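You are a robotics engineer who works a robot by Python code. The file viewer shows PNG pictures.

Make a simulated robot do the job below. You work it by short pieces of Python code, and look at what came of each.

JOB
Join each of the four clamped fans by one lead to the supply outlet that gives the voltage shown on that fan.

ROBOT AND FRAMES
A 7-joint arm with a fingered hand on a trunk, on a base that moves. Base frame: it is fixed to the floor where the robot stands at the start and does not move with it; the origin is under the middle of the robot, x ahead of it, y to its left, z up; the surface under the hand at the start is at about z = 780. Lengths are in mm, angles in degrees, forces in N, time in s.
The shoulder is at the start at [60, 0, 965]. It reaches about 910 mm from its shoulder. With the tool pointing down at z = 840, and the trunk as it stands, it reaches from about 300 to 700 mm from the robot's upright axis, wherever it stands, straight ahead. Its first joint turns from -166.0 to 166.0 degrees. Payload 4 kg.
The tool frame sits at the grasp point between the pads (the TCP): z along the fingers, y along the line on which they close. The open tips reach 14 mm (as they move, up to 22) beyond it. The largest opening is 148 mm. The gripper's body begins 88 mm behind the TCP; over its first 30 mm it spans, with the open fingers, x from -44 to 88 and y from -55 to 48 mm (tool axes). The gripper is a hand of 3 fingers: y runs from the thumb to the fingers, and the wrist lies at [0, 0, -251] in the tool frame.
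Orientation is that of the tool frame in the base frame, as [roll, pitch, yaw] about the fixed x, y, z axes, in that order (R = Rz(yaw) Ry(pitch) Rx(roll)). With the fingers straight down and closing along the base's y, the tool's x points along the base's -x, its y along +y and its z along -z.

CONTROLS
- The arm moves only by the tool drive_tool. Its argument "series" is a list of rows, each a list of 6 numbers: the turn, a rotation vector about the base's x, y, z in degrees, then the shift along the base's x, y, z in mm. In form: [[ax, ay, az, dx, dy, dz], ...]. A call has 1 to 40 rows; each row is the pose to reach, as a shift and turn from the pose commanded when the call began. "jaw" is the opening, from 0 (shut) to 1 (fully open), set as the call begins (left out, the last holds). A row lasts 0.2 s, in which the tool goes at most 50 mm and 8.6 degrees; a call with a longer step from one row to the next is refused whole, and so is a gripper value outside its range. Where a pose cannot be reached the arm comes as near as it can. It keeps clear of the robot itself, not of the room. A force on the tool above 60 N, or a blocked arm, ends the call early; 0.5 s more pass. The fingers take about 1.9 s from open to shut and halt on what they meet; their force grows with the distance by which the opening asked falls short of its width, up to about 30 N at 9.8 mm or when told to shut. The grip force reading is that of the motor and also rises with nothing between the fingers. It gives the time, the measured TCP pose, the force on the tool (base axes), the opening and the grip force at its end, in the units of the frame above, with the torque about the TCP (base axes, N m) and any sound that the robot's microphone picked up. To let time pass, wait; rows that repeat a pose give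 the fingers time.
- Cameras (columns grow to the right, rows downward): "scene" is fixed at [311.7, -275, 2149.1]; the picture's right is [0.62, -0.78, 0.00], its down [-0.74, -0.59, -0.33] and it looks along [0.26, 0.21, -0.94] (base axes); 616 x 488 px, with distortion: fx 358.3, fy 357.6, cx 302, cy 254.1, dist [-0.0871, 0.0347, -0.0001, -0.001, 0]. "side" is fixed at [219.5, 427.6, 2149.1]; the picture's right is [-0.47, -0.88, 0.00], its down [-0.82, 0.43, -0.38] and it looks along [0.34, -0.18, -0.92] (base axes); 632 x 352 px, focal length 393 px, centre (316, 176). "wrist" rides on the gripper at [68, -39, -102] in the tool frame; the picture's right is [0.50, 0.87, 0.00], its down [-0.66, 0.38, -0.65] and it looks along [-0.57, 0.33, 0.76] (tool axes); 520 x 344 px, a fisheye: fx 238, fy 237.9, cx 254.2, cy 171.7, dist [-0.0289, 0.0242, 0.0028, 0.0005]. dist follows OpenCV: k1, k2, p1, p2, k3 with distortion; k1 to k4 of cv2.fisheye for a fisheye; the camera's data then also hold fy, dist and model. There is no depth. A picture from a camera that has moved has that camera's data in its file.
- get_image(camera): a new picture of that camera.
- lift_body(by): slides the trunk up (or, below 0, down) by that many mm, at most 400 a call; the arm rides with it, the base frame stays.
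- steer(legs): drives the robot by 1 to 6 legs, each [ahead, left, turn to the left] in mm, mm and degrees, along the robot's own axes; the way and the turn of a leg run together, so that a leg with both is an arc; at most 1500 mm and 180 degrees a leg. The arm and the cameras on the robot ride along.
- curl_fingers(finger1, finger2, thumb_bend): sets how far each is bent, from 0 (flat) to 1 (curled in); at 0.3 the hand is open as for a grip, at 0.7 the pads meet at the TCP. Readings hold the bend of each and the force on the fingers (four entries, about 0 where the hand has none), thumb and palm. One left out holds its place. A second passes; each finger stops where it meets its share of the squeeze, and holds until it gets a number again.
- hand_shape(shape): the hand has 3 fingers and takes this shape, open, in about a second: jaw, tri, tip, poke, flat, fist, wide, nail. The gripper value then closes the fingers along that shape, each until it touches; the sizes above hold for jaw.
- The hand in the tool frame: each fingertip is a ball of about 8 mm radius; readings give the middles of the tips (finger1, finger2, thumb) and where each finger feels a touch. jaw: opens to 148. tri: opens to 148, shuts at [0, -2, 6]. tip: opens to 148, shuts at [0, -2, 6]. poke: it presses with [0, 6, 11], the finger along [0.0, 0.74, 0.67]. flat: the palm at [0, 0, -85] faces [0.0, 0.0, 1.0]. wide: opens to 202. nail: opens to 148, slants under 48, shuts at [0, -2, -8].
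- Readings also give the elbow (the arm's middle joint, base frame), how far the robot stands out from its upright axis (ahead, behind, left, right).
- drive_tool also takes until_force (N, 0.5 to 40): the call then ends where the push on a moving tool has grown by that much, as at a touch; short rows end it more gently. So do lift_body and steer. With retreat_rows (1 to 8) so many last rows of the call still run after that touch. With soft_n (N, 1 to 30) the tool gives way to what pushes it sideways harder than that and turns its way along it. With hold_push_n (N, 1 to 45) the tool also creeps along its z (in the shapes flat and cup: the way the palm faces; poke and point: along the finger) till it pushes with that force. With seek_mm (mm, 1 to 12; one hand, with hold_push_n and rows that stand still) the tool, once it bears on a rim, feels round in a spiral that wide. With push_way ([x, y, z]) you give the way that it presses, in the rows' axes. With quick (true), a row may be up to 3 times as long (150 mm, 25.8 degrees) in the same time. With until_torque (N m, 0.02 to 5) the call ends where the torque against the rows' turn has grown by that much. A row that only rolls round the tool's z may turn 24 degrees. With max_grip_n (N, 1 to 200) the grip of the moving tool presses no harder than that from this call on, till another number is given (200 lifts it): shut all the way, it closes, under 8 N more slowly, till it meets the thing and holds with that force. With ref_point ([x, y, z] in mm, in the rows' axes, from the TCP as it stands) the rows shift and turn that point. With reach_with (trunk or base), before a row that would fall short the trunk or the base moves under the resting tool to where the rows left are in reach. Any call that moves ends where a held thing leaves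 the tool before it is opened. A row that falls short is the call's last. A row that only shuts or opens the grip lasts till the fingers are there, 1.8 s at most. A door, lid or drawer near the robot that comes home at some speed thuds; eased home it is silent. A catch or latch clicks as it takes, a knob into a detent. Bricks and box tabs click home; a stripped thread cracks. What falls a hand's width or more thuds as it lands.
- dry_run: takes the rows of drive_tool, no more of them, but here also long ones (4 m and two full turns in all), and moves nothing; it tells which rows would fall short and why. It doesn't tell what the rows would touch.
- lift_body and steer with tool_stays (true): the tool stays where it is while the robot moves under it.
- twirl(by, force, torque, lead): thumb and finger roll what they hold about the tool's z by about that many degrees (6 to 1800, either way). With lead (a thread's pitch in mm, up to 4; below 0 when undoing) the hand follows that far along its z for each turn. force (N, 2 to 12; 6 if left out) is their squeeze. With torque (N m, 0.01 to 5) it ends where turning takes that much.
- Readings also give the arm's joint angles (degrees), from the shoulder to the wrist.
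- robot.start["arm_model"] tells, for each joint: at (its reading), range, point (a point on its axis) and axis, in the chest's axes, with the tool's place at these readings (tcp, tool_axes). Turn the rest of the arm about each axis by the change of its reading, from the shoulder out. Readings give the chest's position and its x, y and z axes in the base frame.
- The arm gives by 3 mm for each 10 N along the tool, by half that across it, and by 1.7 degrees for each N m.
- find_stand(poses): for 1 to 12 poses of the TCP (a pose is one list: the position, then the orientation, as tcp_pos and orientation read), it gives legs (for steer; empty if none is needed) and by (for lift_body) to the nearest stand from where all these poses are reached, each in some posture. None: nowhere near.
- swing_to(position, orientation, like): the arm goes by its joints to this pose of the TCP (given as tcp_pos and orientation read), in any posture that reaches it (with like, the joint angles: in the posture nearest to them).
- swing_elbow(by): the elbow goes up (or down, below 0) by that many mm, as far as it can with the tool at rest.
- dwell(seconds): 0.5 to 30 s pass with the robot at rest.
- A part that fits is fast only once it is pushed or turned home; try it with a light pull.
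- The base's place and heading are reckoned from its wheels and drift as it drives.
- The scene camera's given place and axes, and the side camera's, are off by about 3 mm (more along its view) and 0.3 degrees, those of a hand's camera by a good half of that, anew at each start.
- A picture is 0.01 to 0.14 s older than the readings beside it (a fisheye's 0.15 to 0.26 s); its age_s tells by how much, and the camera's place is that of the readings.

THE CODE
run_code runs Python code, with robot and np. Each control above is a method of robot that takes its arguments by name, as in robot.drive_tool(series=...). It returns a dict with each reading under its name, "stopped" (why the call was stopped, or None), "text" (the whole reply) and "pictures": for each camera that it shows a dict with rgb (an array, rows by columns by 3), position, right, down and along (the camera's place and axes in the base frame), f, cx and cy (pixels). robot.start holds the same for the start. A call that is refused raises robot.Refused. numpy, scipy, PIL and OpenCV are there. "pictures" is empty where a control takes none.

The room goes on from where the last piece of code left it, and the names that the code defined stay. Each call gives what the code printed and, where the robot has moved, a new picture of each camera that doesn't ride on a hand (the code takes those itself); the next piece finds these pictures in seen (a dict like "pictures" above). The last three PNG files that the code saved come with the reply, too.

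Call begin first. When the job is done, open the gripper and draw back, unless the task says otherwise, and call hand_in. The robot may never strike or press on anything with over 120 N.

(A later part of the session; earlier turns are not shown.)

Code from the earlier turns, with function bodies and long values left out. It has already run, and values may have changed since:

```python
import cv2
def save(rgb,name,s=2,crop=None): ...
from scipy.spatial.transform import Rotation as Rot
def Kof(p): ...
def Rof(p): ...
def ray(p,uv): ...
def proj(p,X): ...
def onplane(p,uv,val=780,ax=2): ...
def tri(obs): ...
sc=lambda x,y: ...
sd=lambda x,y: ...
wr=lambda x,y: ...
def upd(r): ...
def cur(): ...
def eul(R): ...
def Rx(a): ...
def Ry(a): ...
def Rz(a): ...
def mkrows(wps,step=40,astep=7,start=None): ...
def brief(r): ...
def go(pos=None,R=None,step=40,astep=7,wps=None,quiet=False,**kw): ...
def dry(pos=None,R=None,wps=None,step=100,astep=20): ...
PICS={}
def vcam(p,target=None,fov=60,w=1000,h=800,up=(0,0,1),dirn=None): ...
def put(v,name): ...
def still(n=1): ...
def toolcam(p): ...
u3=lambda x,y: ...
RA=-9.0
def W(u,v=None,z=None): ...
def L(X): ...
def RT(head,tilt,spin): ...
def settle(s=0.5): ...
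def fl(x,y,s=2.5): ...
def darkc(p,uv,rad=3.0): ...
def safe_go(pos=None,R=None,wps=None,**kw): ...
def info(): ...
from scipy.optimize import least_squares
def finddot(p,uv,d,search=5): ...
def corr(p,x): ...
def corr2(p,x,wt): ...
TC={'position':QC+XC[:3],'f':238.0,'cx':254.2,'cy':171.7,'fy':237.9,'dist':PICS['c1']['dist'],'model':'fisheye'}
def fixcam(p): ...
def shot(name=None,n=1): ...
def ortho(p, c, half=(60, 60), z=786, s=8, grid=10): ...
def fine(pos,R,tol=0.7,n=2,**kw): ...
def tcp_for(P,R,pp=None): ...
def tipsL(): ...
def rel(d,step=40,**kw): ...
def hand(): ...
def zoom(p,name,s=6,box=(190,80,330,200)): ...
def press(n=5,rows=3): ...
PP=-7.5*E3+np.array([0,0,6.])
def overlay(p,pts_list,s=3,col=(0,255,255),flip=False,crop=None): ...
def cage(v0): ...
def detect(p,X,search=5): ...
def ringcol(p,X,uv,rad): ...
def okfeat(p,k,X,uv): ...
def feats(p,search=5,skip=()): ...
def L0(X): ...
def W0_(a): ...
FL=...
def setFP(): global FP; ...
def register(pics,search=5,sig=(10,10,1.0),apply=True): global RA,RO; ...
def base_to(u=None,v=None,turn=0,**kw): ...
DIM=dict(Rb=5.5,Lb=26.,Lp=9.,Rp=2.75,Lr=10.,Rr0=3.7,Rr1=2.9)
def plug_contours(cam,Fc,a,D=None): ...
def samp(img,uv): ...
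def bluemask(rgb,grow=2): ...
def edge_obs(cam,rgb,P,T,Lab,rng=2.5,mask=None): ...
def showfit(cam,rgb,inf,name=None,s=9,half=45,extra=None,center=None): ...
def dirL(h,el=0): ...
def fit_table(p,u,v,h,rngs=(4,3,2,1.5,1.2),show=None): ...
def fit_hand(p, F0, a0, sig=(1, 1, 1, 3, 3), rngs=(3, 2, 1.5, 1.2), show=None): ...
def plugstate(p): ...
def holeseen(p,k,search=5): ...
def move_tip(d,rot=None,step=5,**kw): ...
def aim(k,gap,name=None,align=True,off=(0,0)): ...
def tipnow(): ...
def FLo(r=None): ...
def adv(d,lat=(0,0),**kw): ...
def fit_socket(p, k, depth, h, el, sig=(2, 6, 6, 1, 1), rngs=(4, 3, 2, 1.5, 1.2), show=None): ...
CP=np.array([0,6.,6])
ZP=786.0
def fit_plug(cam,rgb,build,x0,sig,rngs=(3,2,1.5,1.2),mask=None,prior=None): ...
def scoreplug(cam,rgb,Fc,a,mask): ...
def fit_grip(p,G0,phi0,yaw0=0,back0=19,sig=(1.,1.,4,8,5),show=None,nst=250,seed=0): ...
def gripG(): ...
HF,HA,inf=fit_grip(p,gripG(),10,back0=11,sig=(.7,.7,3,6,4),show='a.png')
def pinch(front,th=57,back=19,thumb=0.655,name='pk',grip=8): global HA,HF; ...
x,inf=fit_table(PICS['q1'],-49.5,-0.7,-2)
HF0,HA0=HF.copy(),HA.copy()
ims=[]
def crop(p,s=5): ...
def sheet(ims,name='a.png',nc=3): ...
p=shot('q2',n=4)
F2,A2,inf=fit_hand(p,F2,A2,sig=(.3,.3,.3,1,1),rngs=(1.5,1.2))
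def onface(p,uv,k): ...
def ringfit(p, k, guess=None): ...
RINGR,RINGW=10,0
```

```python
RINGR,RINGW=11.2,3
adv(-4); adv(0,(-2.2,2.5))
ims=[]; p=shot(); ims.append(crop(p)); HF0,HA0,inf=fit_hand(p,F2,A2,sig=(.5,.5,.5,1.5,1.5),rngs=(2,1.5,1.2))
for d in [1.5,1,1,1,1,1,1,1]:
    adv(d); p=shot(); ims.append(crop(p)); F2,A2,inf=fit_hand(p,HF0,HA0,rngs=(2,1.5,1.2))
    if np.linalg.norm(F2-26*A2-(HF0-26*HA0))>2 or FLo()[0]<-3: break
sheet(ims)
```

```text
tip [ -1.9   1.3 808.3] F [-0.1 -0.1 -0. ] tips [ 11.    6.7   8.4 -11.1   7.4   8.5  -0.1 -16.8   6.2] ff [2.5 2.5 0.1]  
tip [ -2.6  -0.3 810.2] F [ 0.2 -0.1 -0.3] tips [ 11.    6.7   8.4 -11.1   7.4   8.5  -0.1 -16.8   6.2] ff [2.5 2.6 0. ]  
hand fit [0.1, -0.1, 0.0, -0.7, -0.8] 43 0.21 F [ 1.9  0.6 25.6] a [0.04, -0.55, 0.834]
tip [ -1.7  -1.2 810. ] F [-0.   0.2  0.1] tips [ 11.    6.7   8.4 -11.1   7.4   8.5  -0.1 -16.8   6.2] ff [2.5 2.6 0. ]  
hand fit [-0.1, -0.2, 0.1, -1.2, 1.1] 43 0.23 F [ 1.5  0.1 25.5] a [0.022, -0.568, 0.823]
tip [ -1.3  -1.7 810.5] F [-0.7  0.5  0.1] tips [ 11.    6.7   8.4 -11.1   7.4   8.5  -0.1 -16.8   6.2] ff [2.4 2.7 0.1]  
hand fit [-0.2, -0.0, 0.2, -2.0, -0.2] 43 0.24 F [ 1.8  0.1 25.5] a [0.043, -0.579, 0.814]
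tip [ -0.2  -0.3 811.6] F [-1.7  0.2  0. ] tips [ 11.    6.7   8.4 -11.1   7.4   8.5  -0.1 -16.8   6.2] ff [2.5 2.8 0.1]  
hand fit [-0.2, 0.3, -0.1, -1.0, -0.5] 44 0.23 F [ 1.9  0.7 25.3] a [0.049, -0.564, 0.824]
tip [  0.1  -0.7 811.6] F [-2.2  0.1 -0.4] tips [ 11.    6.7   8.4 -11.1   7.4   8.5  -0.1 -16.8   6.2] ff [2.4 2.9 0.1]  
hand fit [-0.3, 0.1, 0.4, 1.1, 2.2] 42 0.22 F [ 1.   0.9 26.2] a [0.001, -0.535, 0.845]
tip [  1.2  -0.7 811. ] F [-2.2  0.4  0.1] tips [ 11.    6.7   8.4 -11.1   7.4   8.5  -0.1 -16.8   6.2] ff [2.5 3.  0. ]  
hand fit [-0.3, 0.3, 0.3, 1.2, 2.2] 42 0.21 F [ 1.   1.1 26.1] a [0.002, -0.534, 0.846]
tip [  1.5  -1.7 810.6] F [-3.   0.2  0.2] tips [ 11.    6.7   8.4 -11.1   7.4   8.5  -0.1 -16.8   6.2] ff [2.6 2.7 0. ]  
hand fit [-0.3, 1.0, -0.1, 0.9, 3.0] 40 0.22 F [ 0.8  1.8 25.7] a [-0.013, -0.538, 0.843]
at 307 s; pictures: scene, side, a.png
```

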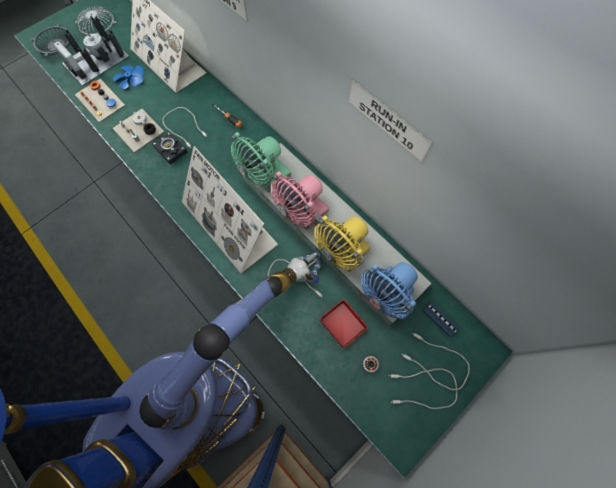

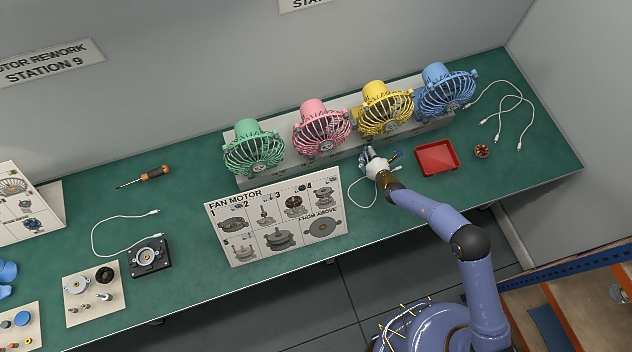

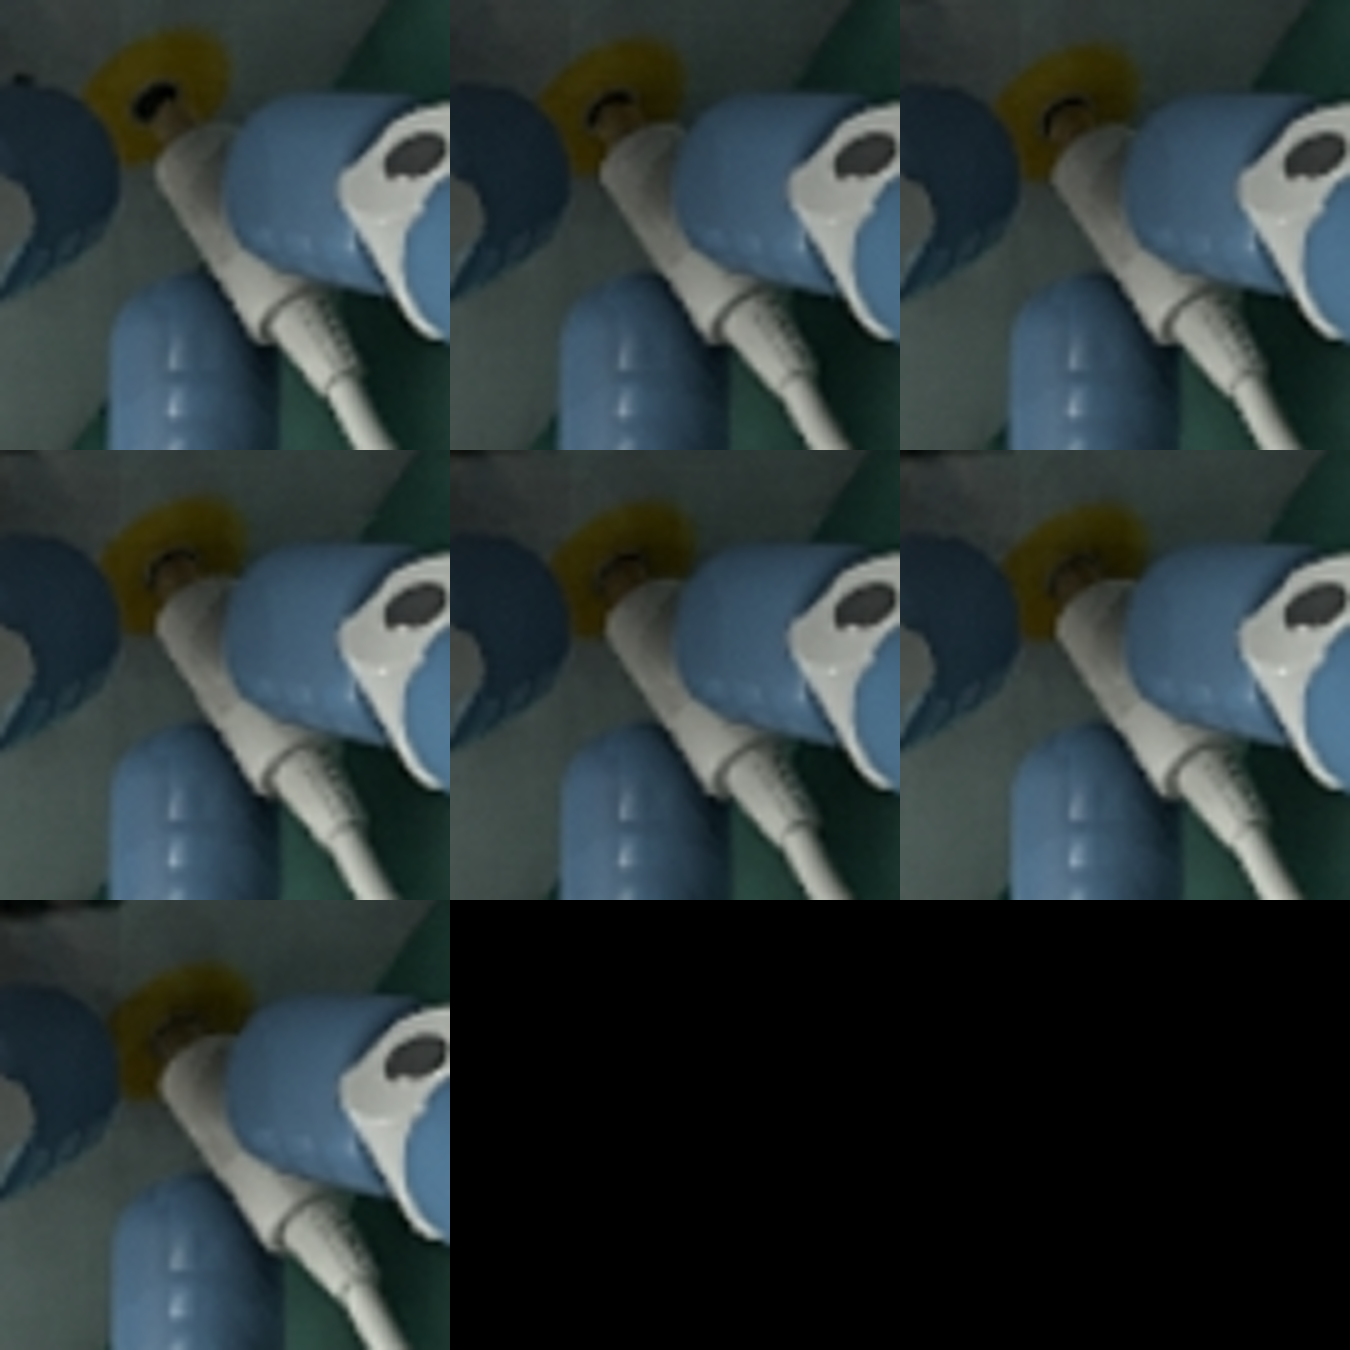

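```python
ims=[]
for d in [1,1,1,1,1,1]:
    adv(d); p=shot(); ims.append(crop(p)); F2,A2,inf=fit_hand(p,F2,A2,rngs=(2,1.5,1.2))
    if np.linalg.norm(F2-19*A2-(HF0-19*HA0))>3.5 or FLo()[0]<-7: break
sheet(ims)
```

```text
tip [  5.   -1.9 811.3] F [ 0.  -0.1 -0.2] tips [  8.8   4.7   5.8  -9.    5.    6.1  -0.1 -16.8   6.2] ff [0.1 0.  0. ] stopped in row 4: the held thing left the tool; the commanded pose is now the measured one 
hand fit [-0.4, 0.4, -0.2, 4.3, -0.1] 22 0.33 F [ 0.5  3.3 26. ] a [-0.01, -0.473, 0.881]
tip [  6.7  -1.8 810.7] F [ 0.  -0.1  0.1] tips [  8.8   4.7   5.8  -9.    5.    6.1  -0.1 -16.8   6.2] ff [0.1 0.  0. ]  
hand fit [-0.4, 0.4, -0.3, 1.0, 0.7] 20 0.29 F [-0.2  3.9 25.9] a [-0.023, -0.457, 0.889]
tip [  6.7  -1.8 810.7] F [-0.  -0.  -0.1] tips [  8.8   4.7   5.8  -9.    5.    6.1  -0.1 -16.8   6.2] ff [0.  0.  0.1]  
hand fit [-0.2, 0.3, -0.1, 0.4, -1.2] 19 0.31 F [-0.1  4.3 25.8] a [-0.003, -0.452, 0.892]
tip [  8.1  -0.2 811.5] F [-0.2 -0.1 -0. ] tips [  8.8   4.7   5.8  -9.    5.    6.1  -0.1 -16.8   6.2] ff [0.  0.  0.1]  
hand fit [-0.4, 0.1, -0.1, 2.3, 3.5] 18 0.25 F [-1.5  5.  25.9] a [-0.064, -0.415, 0.907]
tip [  7.8  -2.5 811.3] F [-0.1  0.2 -0.1] tips [  8.8   4.7   5.8  -9.    5.    6.1  -0.1 -16.8   6.2] ff [0.1 0.  0.1]  
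hand fit [0.0, 0.7, -0.3, -0.7, 1.5] 16 0.22 F [-1.9  5.5 25.5] a [-0.091, -0.426, 0.9]
tip [  8.7  -1.8 812.3] F [-1.8  0.1  0.5] tips [  8.8   4.7   5.8  -9.    5.    6.1   0.6 -17.2   4.8] ff [0.1 0.1 2.3]  
hand fit [-0.2, 0.5, -0.2, 0.6, 2.4] 17 0.25 F [-2.7  6.2 25.3] a [-0.132, -0.415, 0.9]
at 313 s; pictures: scene, side, a.png
```

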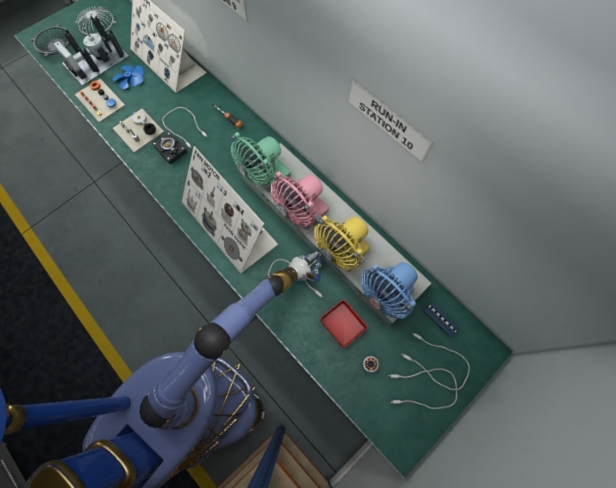

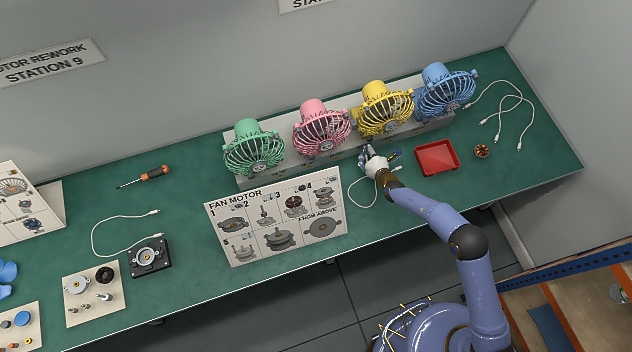

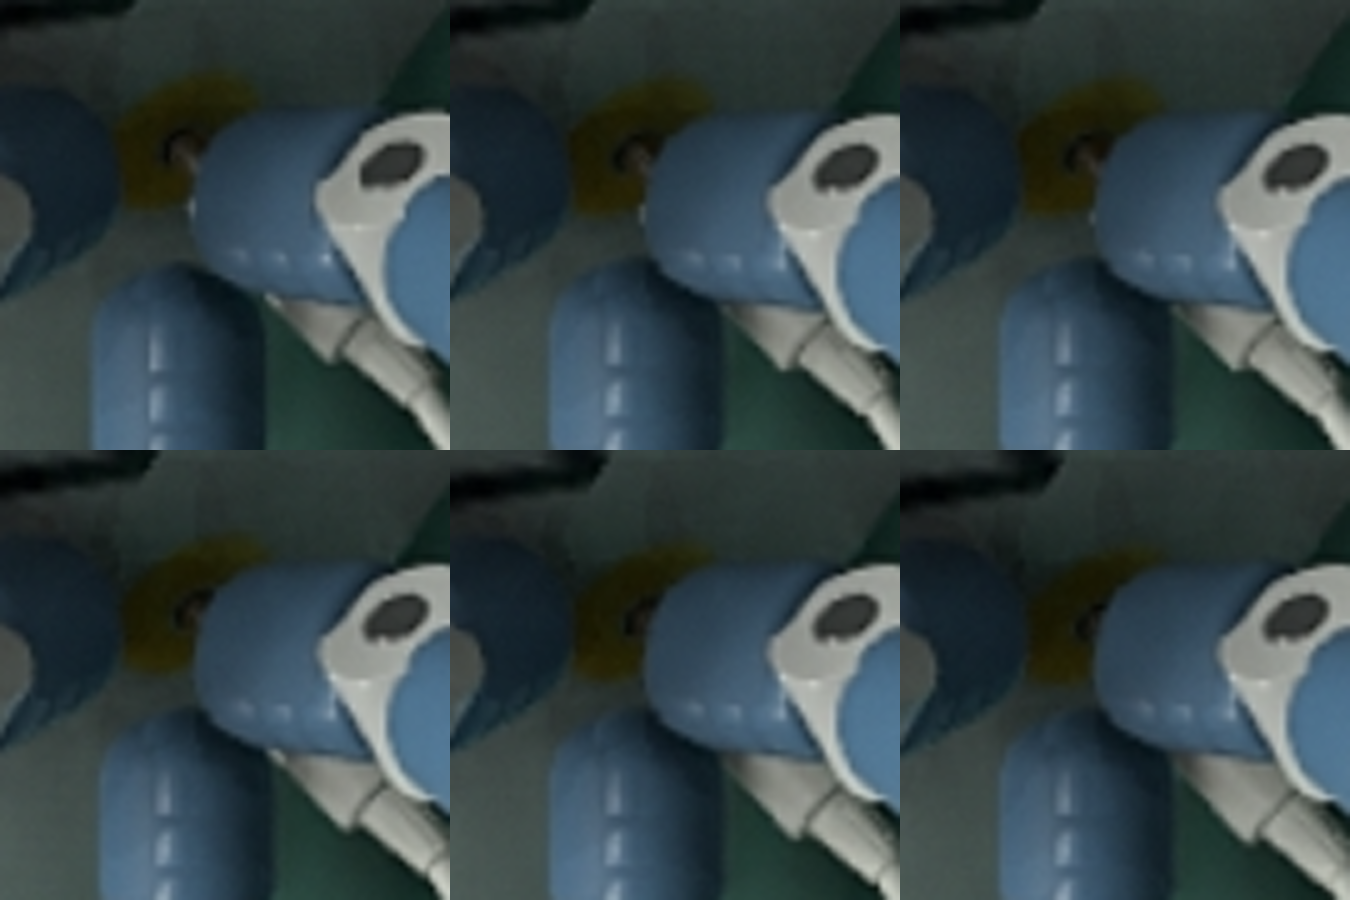

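```python
rel([-8,0,3],step=4,quiet=True)
upd(robot.curl_fingers(finger1=0.625,finger2=0.625,thumb_bend=0.61))
R=RT(0,65,-90); go(tcp_for(W(-45,0,812),R,CP),R,step=8,astep=3); settle()
p=shot('q3',n=2); Fc,a,x=fit_socket(p,'o12',1.5,0,16,sig=(1.5,6,6,.7,.7),show='a.png'); print(Fc,Fc-24*a)
```

```text
t 316.4 pos [676.4, -37.1, 818.8] ori [-115.2, -0.3, -99.0] F [0.0, -0.2, -0.9] w 25.9 gf 0.1 stop: None
socket fit depth,head,elev,dv,dz [3.2, -2.7, 21.2, -0.2, 1.3] 62 0.25
[ -5.7   0.2 806.4] [-28.    1.2 797.7]
at 317 s; pictures: scene, side, a.png
```

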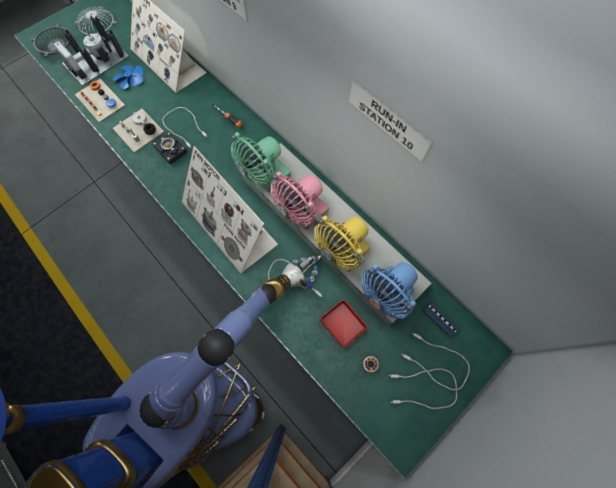

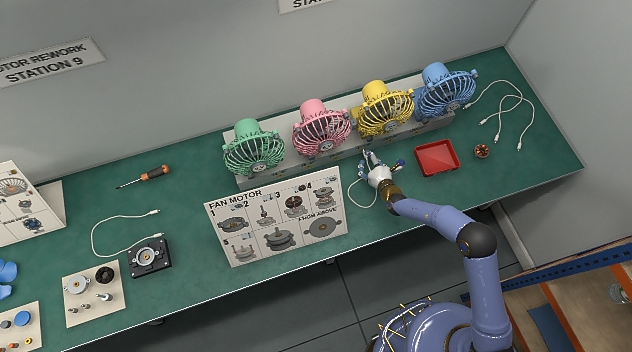

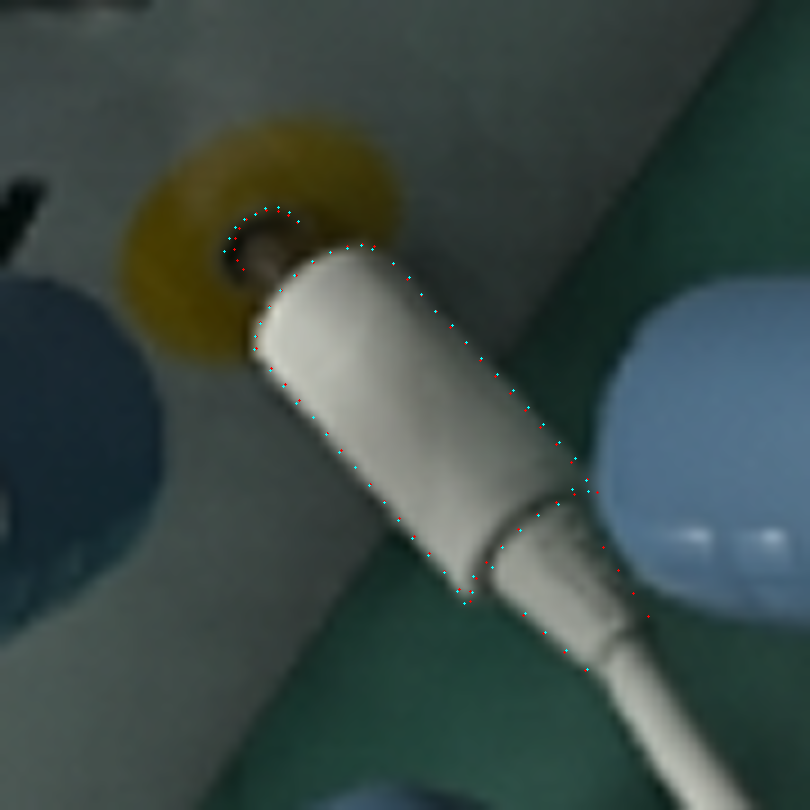

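```python
def cradle(k,Fc,a,back=23.5,th=65):
    C=Fc-back*a; R=RT(0,th,-90)
    upd(robot.curl_fingers(finger1=0.625,finger2=0.625,thumb_bend=0.60))
    zc=max(C[2]-8,789.8)   # wanted height of the tips' middles
    T=tcp_for(W(C[0]+1.5,C[1],zc+11),R,CP); go(T,R,step=5,quiet=True); fine(T,R)
    r=rel([0,0,-6],step=1,until_force=2,quiet=True); print(tipsL()[:2].ravel(),r['stopped'] is not None)
    upd(robot.curl_fingers(finger1=0.655,finger2=0.655)); rel([0,0,-2.5],quiet=True); print(tipsL()[:2].ravel())
    upd(robot.curl_fingers(finger1=0.68,finger2=0.68)); settle(); hand(); print(tipsL()[:2].ravel())
    ims=[crop(shot())]
    t=tipsL()[:2].mean(0); goal=np.array([FL[k][0]-6.5-back,FL[k][1],FL[k][2]-8.3]); print('move',goal-t)
    rel(goal-t,step=1.5,quiet=True); settle(); print(tipsL()[:2].ravel())
    p=shot('cr'); ims.append(crop(p)); fit_socket(p,k,2.5,0,1,sig=(1.5,4,4,.7,.7),rngs=(3,2,1.5,1.2))
    return ims
ims=cradle('o12',Fc,a); sheet(ims,nc=2)
```

```text
[-29.5 -19.7 790.3 -29.   19.9 789.5] False
[-28.5 -16.4 790.9 -27.9  14.5 791.1]
tips [[10.6, 5.8, 6.5], [-9.7, 6.4, 6.7], [0.3, -26.5, 5.7]] bend [0.68, 0.68, 0.6] ff [0.0, 0.1, 0.0, 0.0, 0.0, 0.1] gf 0.1 F [-0.7, 0.1, -0.3] touch None
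[-25.9 -11.5 792.7 -26.    8.8 792. ]
move [-4.   1.3  7.8]
[-29.4  -8.2 799.2 -29.6  12.1 798.5]
socket fit depth,head,elev,dv,dz [1.2, -1.9, -0.7, 0.1, -0.4] 57 0.24
at 327 s; pictures: scene, side, a.png
```

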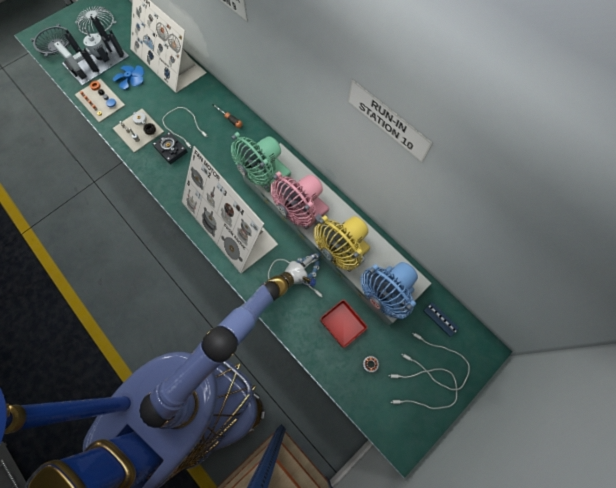

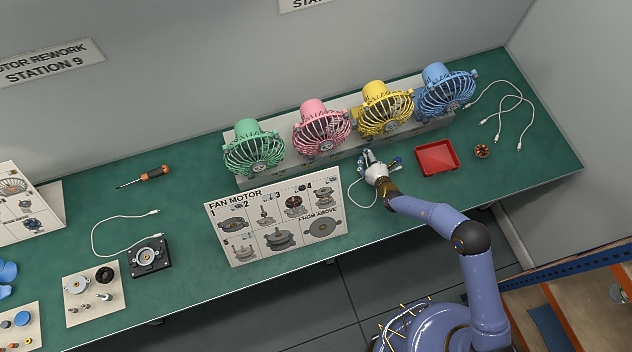

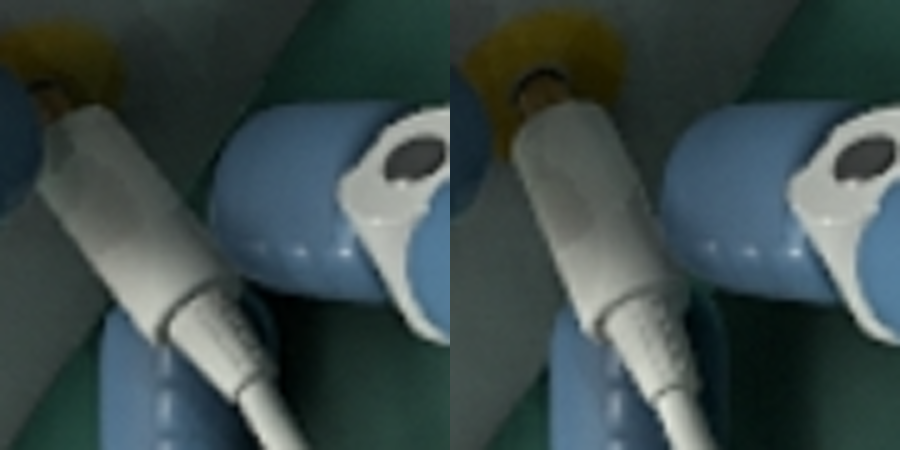

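```python
r=upd(robot.drive_tool(series=still(6),jaw=0,max_grip_n=6)); settle(); hand(); ims=[crop(shot())]
rel([-15,0,3],step=3,quiet=True); settle(); hand()
p=shot('q4',n=3); HF,HA,inf=fit_grip(p,gripG(),8,back0=15,sig=(.7,.7,3,6,4)); ims.append(showfit(TC,p['rgb'],inf,s=5))
for f in [12,20]:
    r=upd(robot.drive_tool(series=still(4),jaw=0,max_grip_n=f)); settle(); hand()
    p=shot('q5',n=3); HF,HA,inf=fit_grip(p,gripG(),8,back0=15,sig=(.7,.7,3,6,4)); ims.append(showfit(TC,p['rgb'],inf,s=5))
sheet(ims,nc=2)
```

```text
tips [[5.9, 3.9, 4.7], [-5.4, 3.0, 5.7], [-0.6, -19.7, 4.8]] bend [0.71, 0.71, 0.63] ff [4.5, 4.2, 0.1, 0.0, 5.0, 0.1] gf 6.0 F [0.1, -0.3, 0.9] touch [[2.7, -0.4, 3.5], [-1.8, -1.5, 3.8], [0.7, -15.0, 8.2]]
tips [[5.3, 3.5, 4.4], [-5.2, 1.9, 4.9], [-0.6, -19.7, 4.8]] bend [0.71, 0.71, 0.63] ff [5.1, 3.9, 0.0, 0.0, 5.6, 0.0] gf 6.2 F [-0.6, 0.1, -0.3] touch [[3.0, -2.3, 4.4], [-2.4, -2.3, 3.1], [1.0, -15.2, 6.6]]
grip fit dx,dup,back,phi,yaw [0.5, -0.7, 15.5, 15.2, 7.3] 43 0.28 score 207
tips [[5.9, 2.0, 4.9], [-3.6, 2.2, 5.4], [-0.6, -19.7, 4.8]] bend [0.71, 0.72, 0.63] ff [10.3, 8.8, 0.0, 0.1, 11.2, 0.0] gf 11.8 F [-0.8, 0.1, -0.1] touch [[2.9, -2.6, 3.7], [-0.1, -2.1, 3.7], [0.4, -15.0, 6.0]]
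grip fit dx,dup,back,phi,yaw [0.0, 0.1, 15.0, 10.5, 9.1] 37 0.28 score 203
tips [[5.1, 2.2, 3.4], [-3.8, 2.5, 3.5], [0.0, -19.2, 4.7]] bend [0.71, 0.72, 0.63] ff [17.3, 15.4, 0.0, 0.0, 18.9, 0.0] gf 20.0 F [-0.1, 0.6, -0.5] touch [[2.9, -1.8, 3.9], [-0.5, -2.1, 4.6], [1.1, -14.5, 6.0]]
grip fit dx,dup,back,phi,yaw [0.4, -0.5, 16.7, 8.5, 3.0] 38 0.25 score 194
at 334 s; pictures: scene, side, a.png
```

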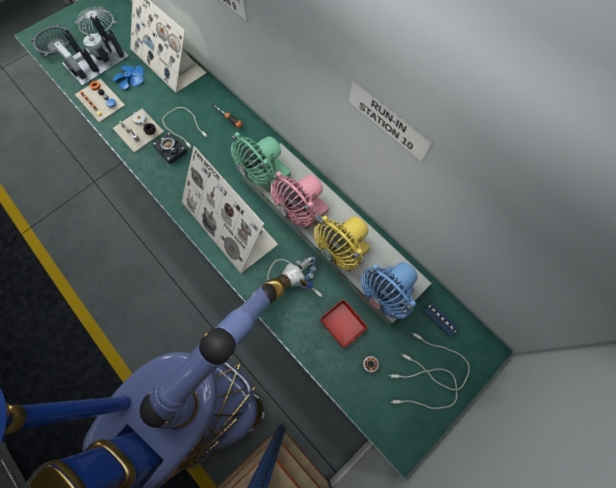

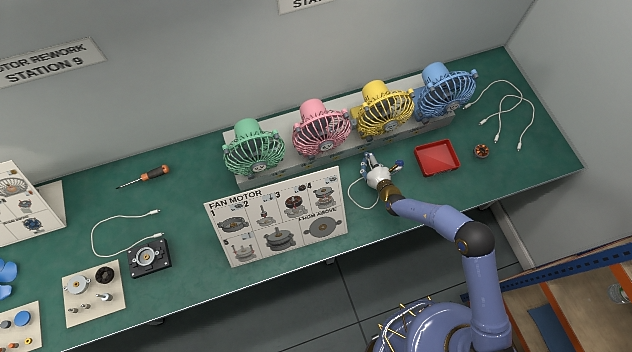

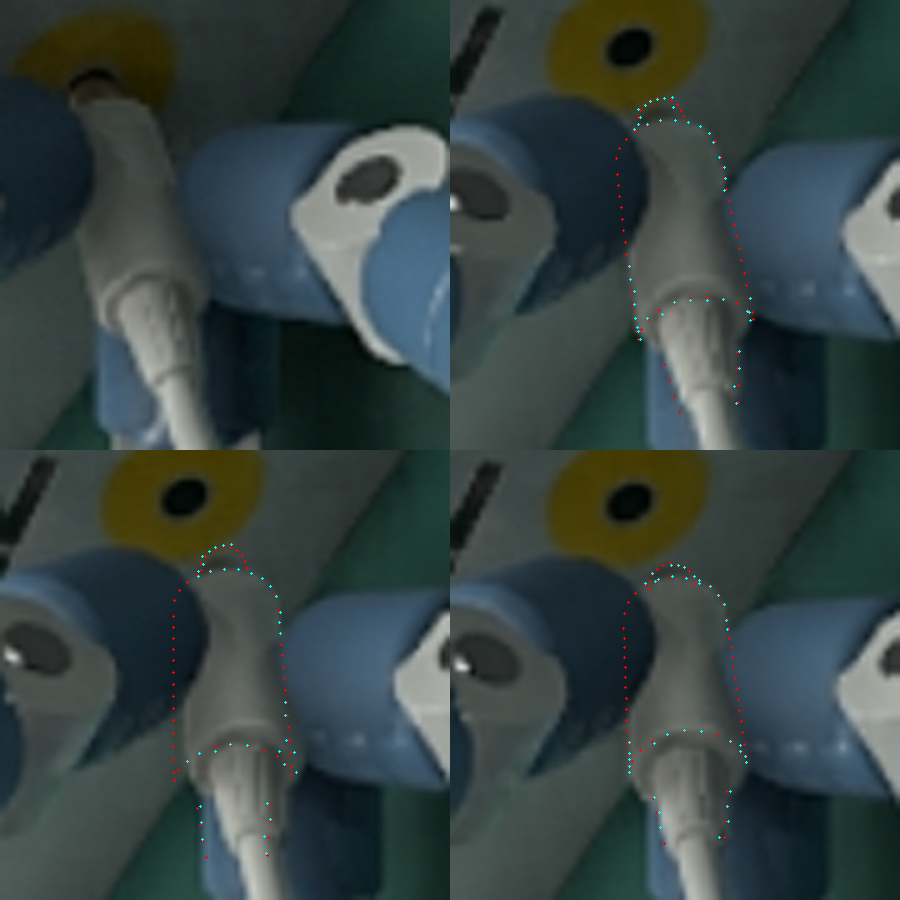

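```python
def pose_for(tip,d=(1,0,0),roll=0):
    """tool pose that puts the plug's tip at tip (rail frame), plug along d, thumb up"""
    R=RT(0,90,-90); a=R@HA; t=Rz(RA)@np.array(d,float); t/=np.linalg.norm(t); ax=np.cross(a,t); n=np.linalg.norm(ax)
    R=Rot.from_rotvec(ax/max(n,1e-9)*np.arctan2(n,a@t)).as_matrix()@R; R=Rot.from_rotvec(t*np.radians(roll)).as_matrix()@R
    return W(tip)-R@(HF+DIM['Lp']*HA),R
w1=pose_for((-55,0,835),dirL(0,-15)); w2=pose_for((-70,-60,880),dirL(0,-5)); w3=pose_for((-60,-313.6,875))
safe_go(wps=[w1,w2,w3],step=14,astep=3); settle(); hand(); info()
p=shot('q6',n=3); register([p],6,sig=(3,3,.2),apply=False); save(p['rgb'],'a.png',2.5)
HF,HA,inf=fit_grip(p,gripG(),8,back0=16.5,sig=(.7,.7,2,4,4),show='b.png')
```

```text
DRY: would fall short: row 9, 10, 11, 12, 13, 14 (row 9: joint 5 at its end (1 is at the shoulder); short by 11.0 mm and 2.0 degrees; another posture of the arm reaches the last pose; with reach_with the robot looks for a place from which the rows are in reach)
fingertips at the last pose, as now bent (base frame): [[589.0, -346.0, 865.0], [590.0, -338.0, 865.0], [593.0, -342.0, 886.0]]
Traceback (most recent call last):
  File "code67", line 8, in <module>
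    safe_go(wps=[w1,w2,w3],step=14,astep=3); settle(); hand(); info()
    ~~~~~~~^^^^^^^^^^^^^^^^^^^^^^^^^^^^^^^^
  File "code12", line 7, in safe_go
    print('DRY:',d['text']); raise RuntimeError('not reachable')
                             ^^^^^^^^^^^^^^^^^^^^^^^^^^^^^^^^^^^
RuntimeError: not reachable
at 334 s; pictures: scene, side
```

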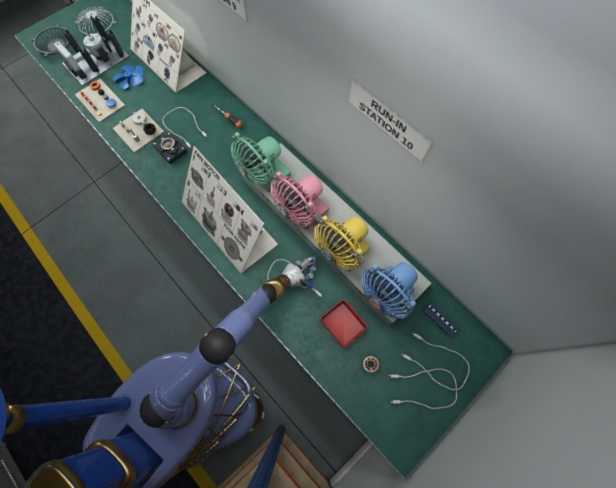

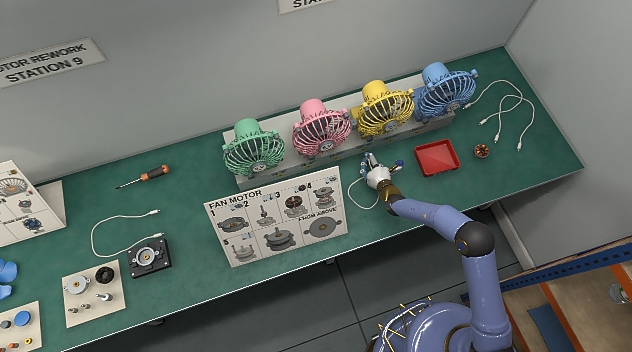

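```python
r=upd(robot.drive_tool(series=still(3),jaw=0,max_grip_n=12)); hand()
T,R=pose_for((-14,0,808.5),dirL(0,-12.5)); safe_go(T,R,step=5,astep=2); settle(); info(); hand()
p=shot('q6',n=4); HF,HA,inf=fit_grip(p,gripG(),8,back0=16.5,sig=(.7,.7,2,4,4))
g=p['rgb'].copy(); showfit(TC,np.clip(g*2.,0,255).astype(np.uint8),inf,'a.png',s=12,half=40); print(plugstate(p),holeseen(p,'o12'),ringfit(p,'o12'))
```

```text
tips [[6.0, 1.5, 4.9], [-4.2, 2.3, 5.1], [-0.4, -20.2, 5.5]] bend [0.71, 0.72, 0.63] ff [10.7, 8.3, 0.1, 0.1, 12.1, 0.0] gf 12.7 F [0.5, -0.5, 1.1] touch [[2.7, -1.9, 3.5], [-1.0, -2.3, 4.2], [1.3, -14.7, 6.3]]
t 336.2 pos [678.8, -37.8, 808.8] ori [-111.3, 1.1, -96.4] F [-0.2, 0.1, -0.1] w 12.7 gf 12.2 stop: None
L tcp [-47.4   0.3 808.7] elbow [-474.7 -182.7 1093.9] wrist [-281.1  -12.7  899.4] q [37.6, 63.6, 48.9, 97.4, -163.9, 42.5, -52.2] base [-98.0, 16.7, 0.3]
tips [[6.0, 1.5, 4.9], [-4.2, 2.3, 5.1], [-0.4, -20.2, 5.5]] bend [0.71, 0.72, 0.63] ff [9.8, 7.5, 0.0, 0.0, 11.3, 0.0] gf 12.0 F [-0.4, -0.2, -0.2] touch [[2.6, -2.0, 3.9], [0.4, -2.4, 4.2], [0.8, -13.4, 5.7]]
grip fit dx,dup,back,phi,yaw [-0.2, 0.7, 17.4, 7.9, 2.1] 32 0.34 score 183
(array([-12.5,   0.4, 808.6]), array([ 1. ,  0. , -0.2])) (array([  0. ,  -0. , 809.3]), array([229.7, 105.5])) (array([  0. ,  -0.3, 809.5]), np.float64(11.196050670325697), 48)
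at 337 s; pictures: scene, side, a.png
```

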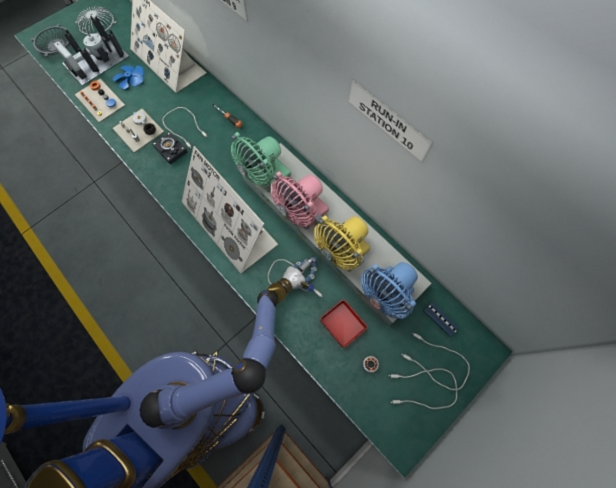

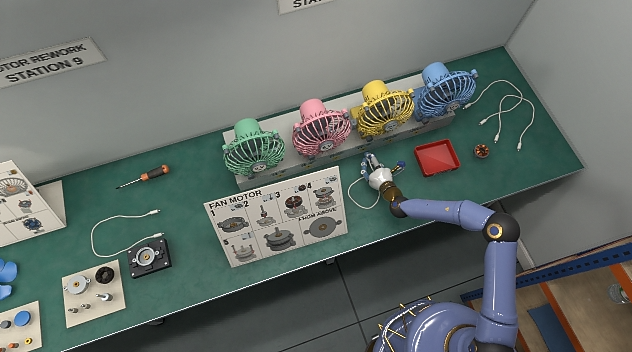

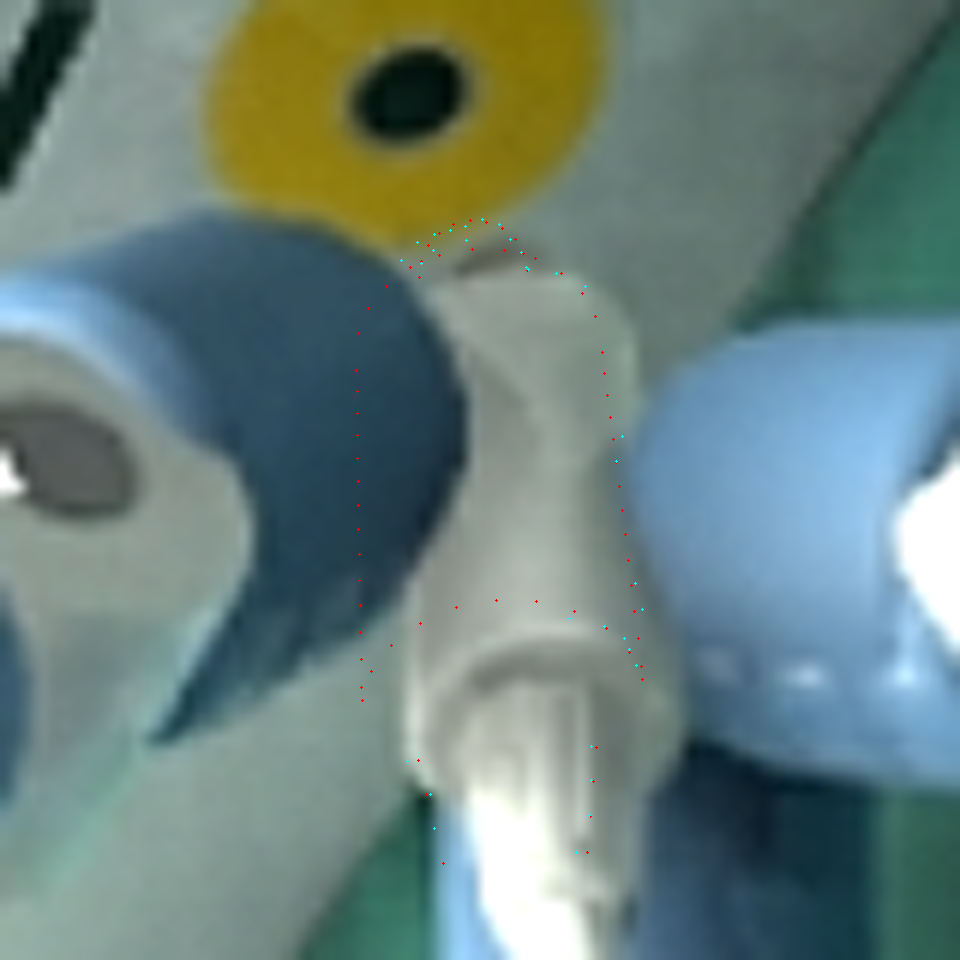

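```python
def colmask(rgb,grow=1):
    f=cv2.GaussianBlur(rgb.astype(np.float32),(0,0),.7); R_,G_,B_=f[...,0],f[...,1],f[...,2]
    y=((R_>1.45*B_+2)&(G_>1.3*B_+2)).astype(np.uint8); y=cv2.morphologyEx(y,cv2.MORPH_OPEN,np.ones((4,4),np.uint8))
    return np.maximum(bluemask(rgb,grow),cv2.dilate(y,np.ones((3,3),np.uint8),iterations=1).astype(np.float32))
def scoreplug(cam,rgb,Fc,a,mask):
    P,T,Lab=plug_contours(cam,Fc,a); img=np.log(rgb.astype(np.float32)+8)*60; uv=proj(cam,P); t=proj(cam,P+.2*T)-uv; t/=np.linalg.norm(t,axis=1)[:,None]; n=np.c_[-t[:,1],t[:,0]]
    g=samp(img,uv+.8*n)-samp(img,uv-.8*n); lum=g.mean(1); G=np.sqrt(lum**2+3*((g-lum[:,None])**2).sum(1))
    ok=samp(mask,uv)[:,0]<.3
    # the inside of the body must not be finger- or background-coloured
    S=np.array([Fc-a*s for s in(22,18,14,10,6)]); 
    return (np.sqrt(np.minimum(G,25))*ok*np.where(Lab=='side',.8,np.where(Lab=='tip',.6,1.2))).sum()
def fit_grip(p,G0,phi0,yaw0=0,back0=19,sig=(1.,1.,4,8,5),show=None,nst=1200,seed=0,maskf=None):
    def build(x):
        ph,yw=np.radians(x[3]),np.radians(x[4]); a=np.array([np.sin(yw),-np.sin(ph)*np.cos(yw),np.cos(ph)*np.cos(yw)])
        G=np.array(G0,float)+x[0]*np.array([1,0,0])+x[1]*np.array([0,-np.cos(np.radians(phi0)),-np.sin(np.radians(phi0))]); return G+x[2]*a,a
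    x0=np.array([0,0,back0,phi0,yaw0],float); sig=np.array(sig,float); m=(maskf or colmask)(p['rgb']); rg=np.random.default_rng(seed)
    rgb=np.clip(p['rgb'].astype(np.float32)*min(2.5,150/np.percentile(p['rgb'][115:175,235:265],90)),0,255)
    X=x0+rg.normal(size=(nst,5))*sig; sc_=np.array([scoreplug(TC,rgb,*build(x),m) for x in X])-(((X-x0)/sig)**2).sum(1)
    best=None
    for i in np.argsort(-sc_)[:8]:
        x,inf=fit_plug(TC,rgb,build,X[i],sig,(2.,1.3,1.),m,prior=x0); s_=scoreplug(TC,rgb,*build(x),m)-(((x-x0)/sig)**2).sum()
        if best is None or s_>best[0]: best=(s_,x,inf)
    s_,x,inf=best; Fc,a=build(x); print('grip fit dx,dup,back,phi,yaw',np.round(x,1).tolist(),inf['n'],round(inf['rms'],2),'score',round(s_))
    if show: showfit(TC,rgb.astype(np.uint8),inf,show,s=12,half=40)
    return Fc,a,inf
HF,HA,inf=fit_grip(p,gripG(),8,back0=16,sig=(1,1,2,4,4),show='a.png'); print(gripG(),plugstate(p))
```

```text
grip fit dx,dup,back,phi,yaw [0.3, -1.0, 15.6, 8.7, 3.7] 38 0.26 score 145
[ 0.3 -8.6  5.2] (array([-14.5,  -0.8, 807.6]), array([ 1. , -0. , -0.2]))
at 337 s; pictures: a.png
```

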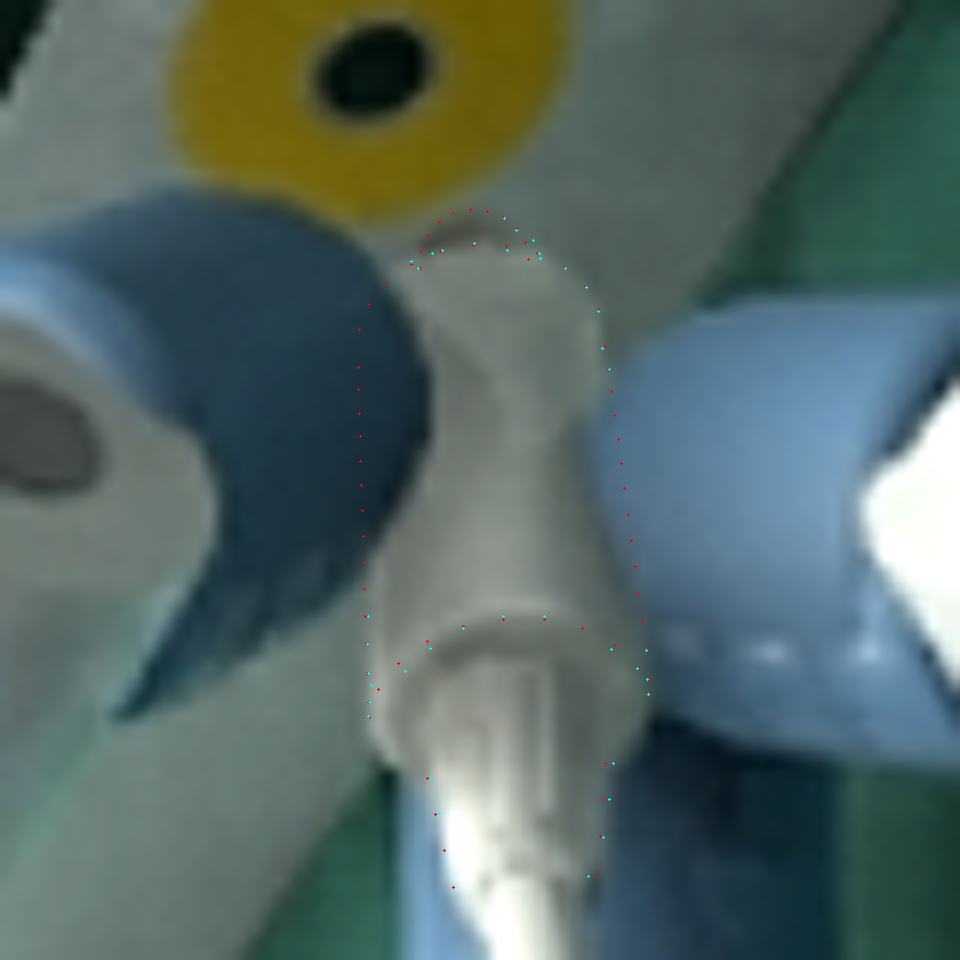

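```python
def holepos(p,k):
    if k[0]=='o':
        c,rad,n=ringfit(p,k)
        if c is not None and n>=20: return c+[0,.1,-.35]
    h,uv=holeseen(p,k)
    if h is not None and np.linalg.norm(h-FL[k])<4: return h
    print('hole not seen'); return np.array(FL[k],float)
def aim(k,gap,d=None,off=(0,0),name=None):
    p=shot(name); tip,a=plugstate(p); h=holepos(p,k)
    mv=h+[-gap,off[0],off[1]]-tip; rot=np.degrees(np.cross(a,d)) if d is not None else np.zeros(3)
    if np.linalg.norm(rot)<1: rot*=0
    print('tip',tip,'dir',a*100,'hole',h,'move',mv,'rot',rot)
    move_tip(mv,rot); settle(); return mv
def bright(p,s=5,box=(215,100,305,190)):
    g=p['rgb'][box[1]:box[3],box[0]:box[2]].astype(np.float32); g=255*np.clip(g/np.percentile(g,97),0,1)**.75
    return cv2.resize(g.astype(np.uint8),None,fx=s,fy=s,interpolation=cv2.INTER_CUBIC)
BOX=(200,95,290,185)
aim('o12',8); aim('o12',4)
ims=[bright(shot(),box=BOX)]
for d in [2,1.5,1.5,1.5,1.5]:
    adv(d); p=shot(); ims.append(bright(p,box=BOX)); t,a=plugstate(p); print('   tip',t,'hole',holepos(p,'o12'))
    if FLo()[0]<-2: break
sheet(ims)
```

```text
tip [-14.5  -0.8 807.6] dir [ 97.6  -1.4 -21.8] hole [  0.   -0.2 809.2] move [6.5 0.6 1.6] rot [0. 0. 0.]
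tip [ -8.8  -0.6 809.2] dir [ 97.6  -1.3 -21.7] hole [  0.   -0.6 809.6] move [4.8 0.  0.4] rot [0. 0. 0.]
tip [ -1.2  -0.5 810. ] F [-0.   0.3 -0.3] tips [  6.    1.5   4.9  -4.2   2.3   5.1   0.4 -18.5   4.9] ff [10.3  6.9 11.7]  
   tip [ -1.2  -1.  810.4] hole [  0.   -1.4 809.9]
tip [ -0.1  -0.6 809.7] F [ 0.1 -0.1  0.1] tips [  6.    1.5   4.9  -4.2   2.3   5.1   0.4 -18.5   4.9] ff [10.3  6.8 11.7]  
   tip [  0.5  -0.9 809.3] hole [  0.   -1.6 809.4]
tip [  0.8   1.1 810.3] F [ 0.1 -0.3 -0.3] tips [  6.    1.5   4.9  -4.2   2.3   5.1   0.4 -18.5   4.9] ff [10.4  7.2 11.4]  
   tip [  1.2   0.4 809.7] hole [  0.   -0.3 809.6]
tip [  3.4   1.5 809.7] F [-1.9 -0.4 -1.3] tips [  5.1   2.    5.1  -4.2   2.3   5.1   0.4 -18.5   4.9] ff [11.3  8.  11.6]  
   tip [  3.    0.5 809.6] hole [  0.   -0.8 809.4]
tip [  3.6   2.1 809.2] F [-3.7 -0.7 -0.8] tips [  5.1   2.    5.1  -4.2   2.3   5.1   0.4 -18.5   4.9] ff [11.7  8.1 11.4]  
   tip [  3.6   1.6 809.8] hole [  0.   -0.3 809.4]
at 344 s; pictures: scene, side, a.png
```

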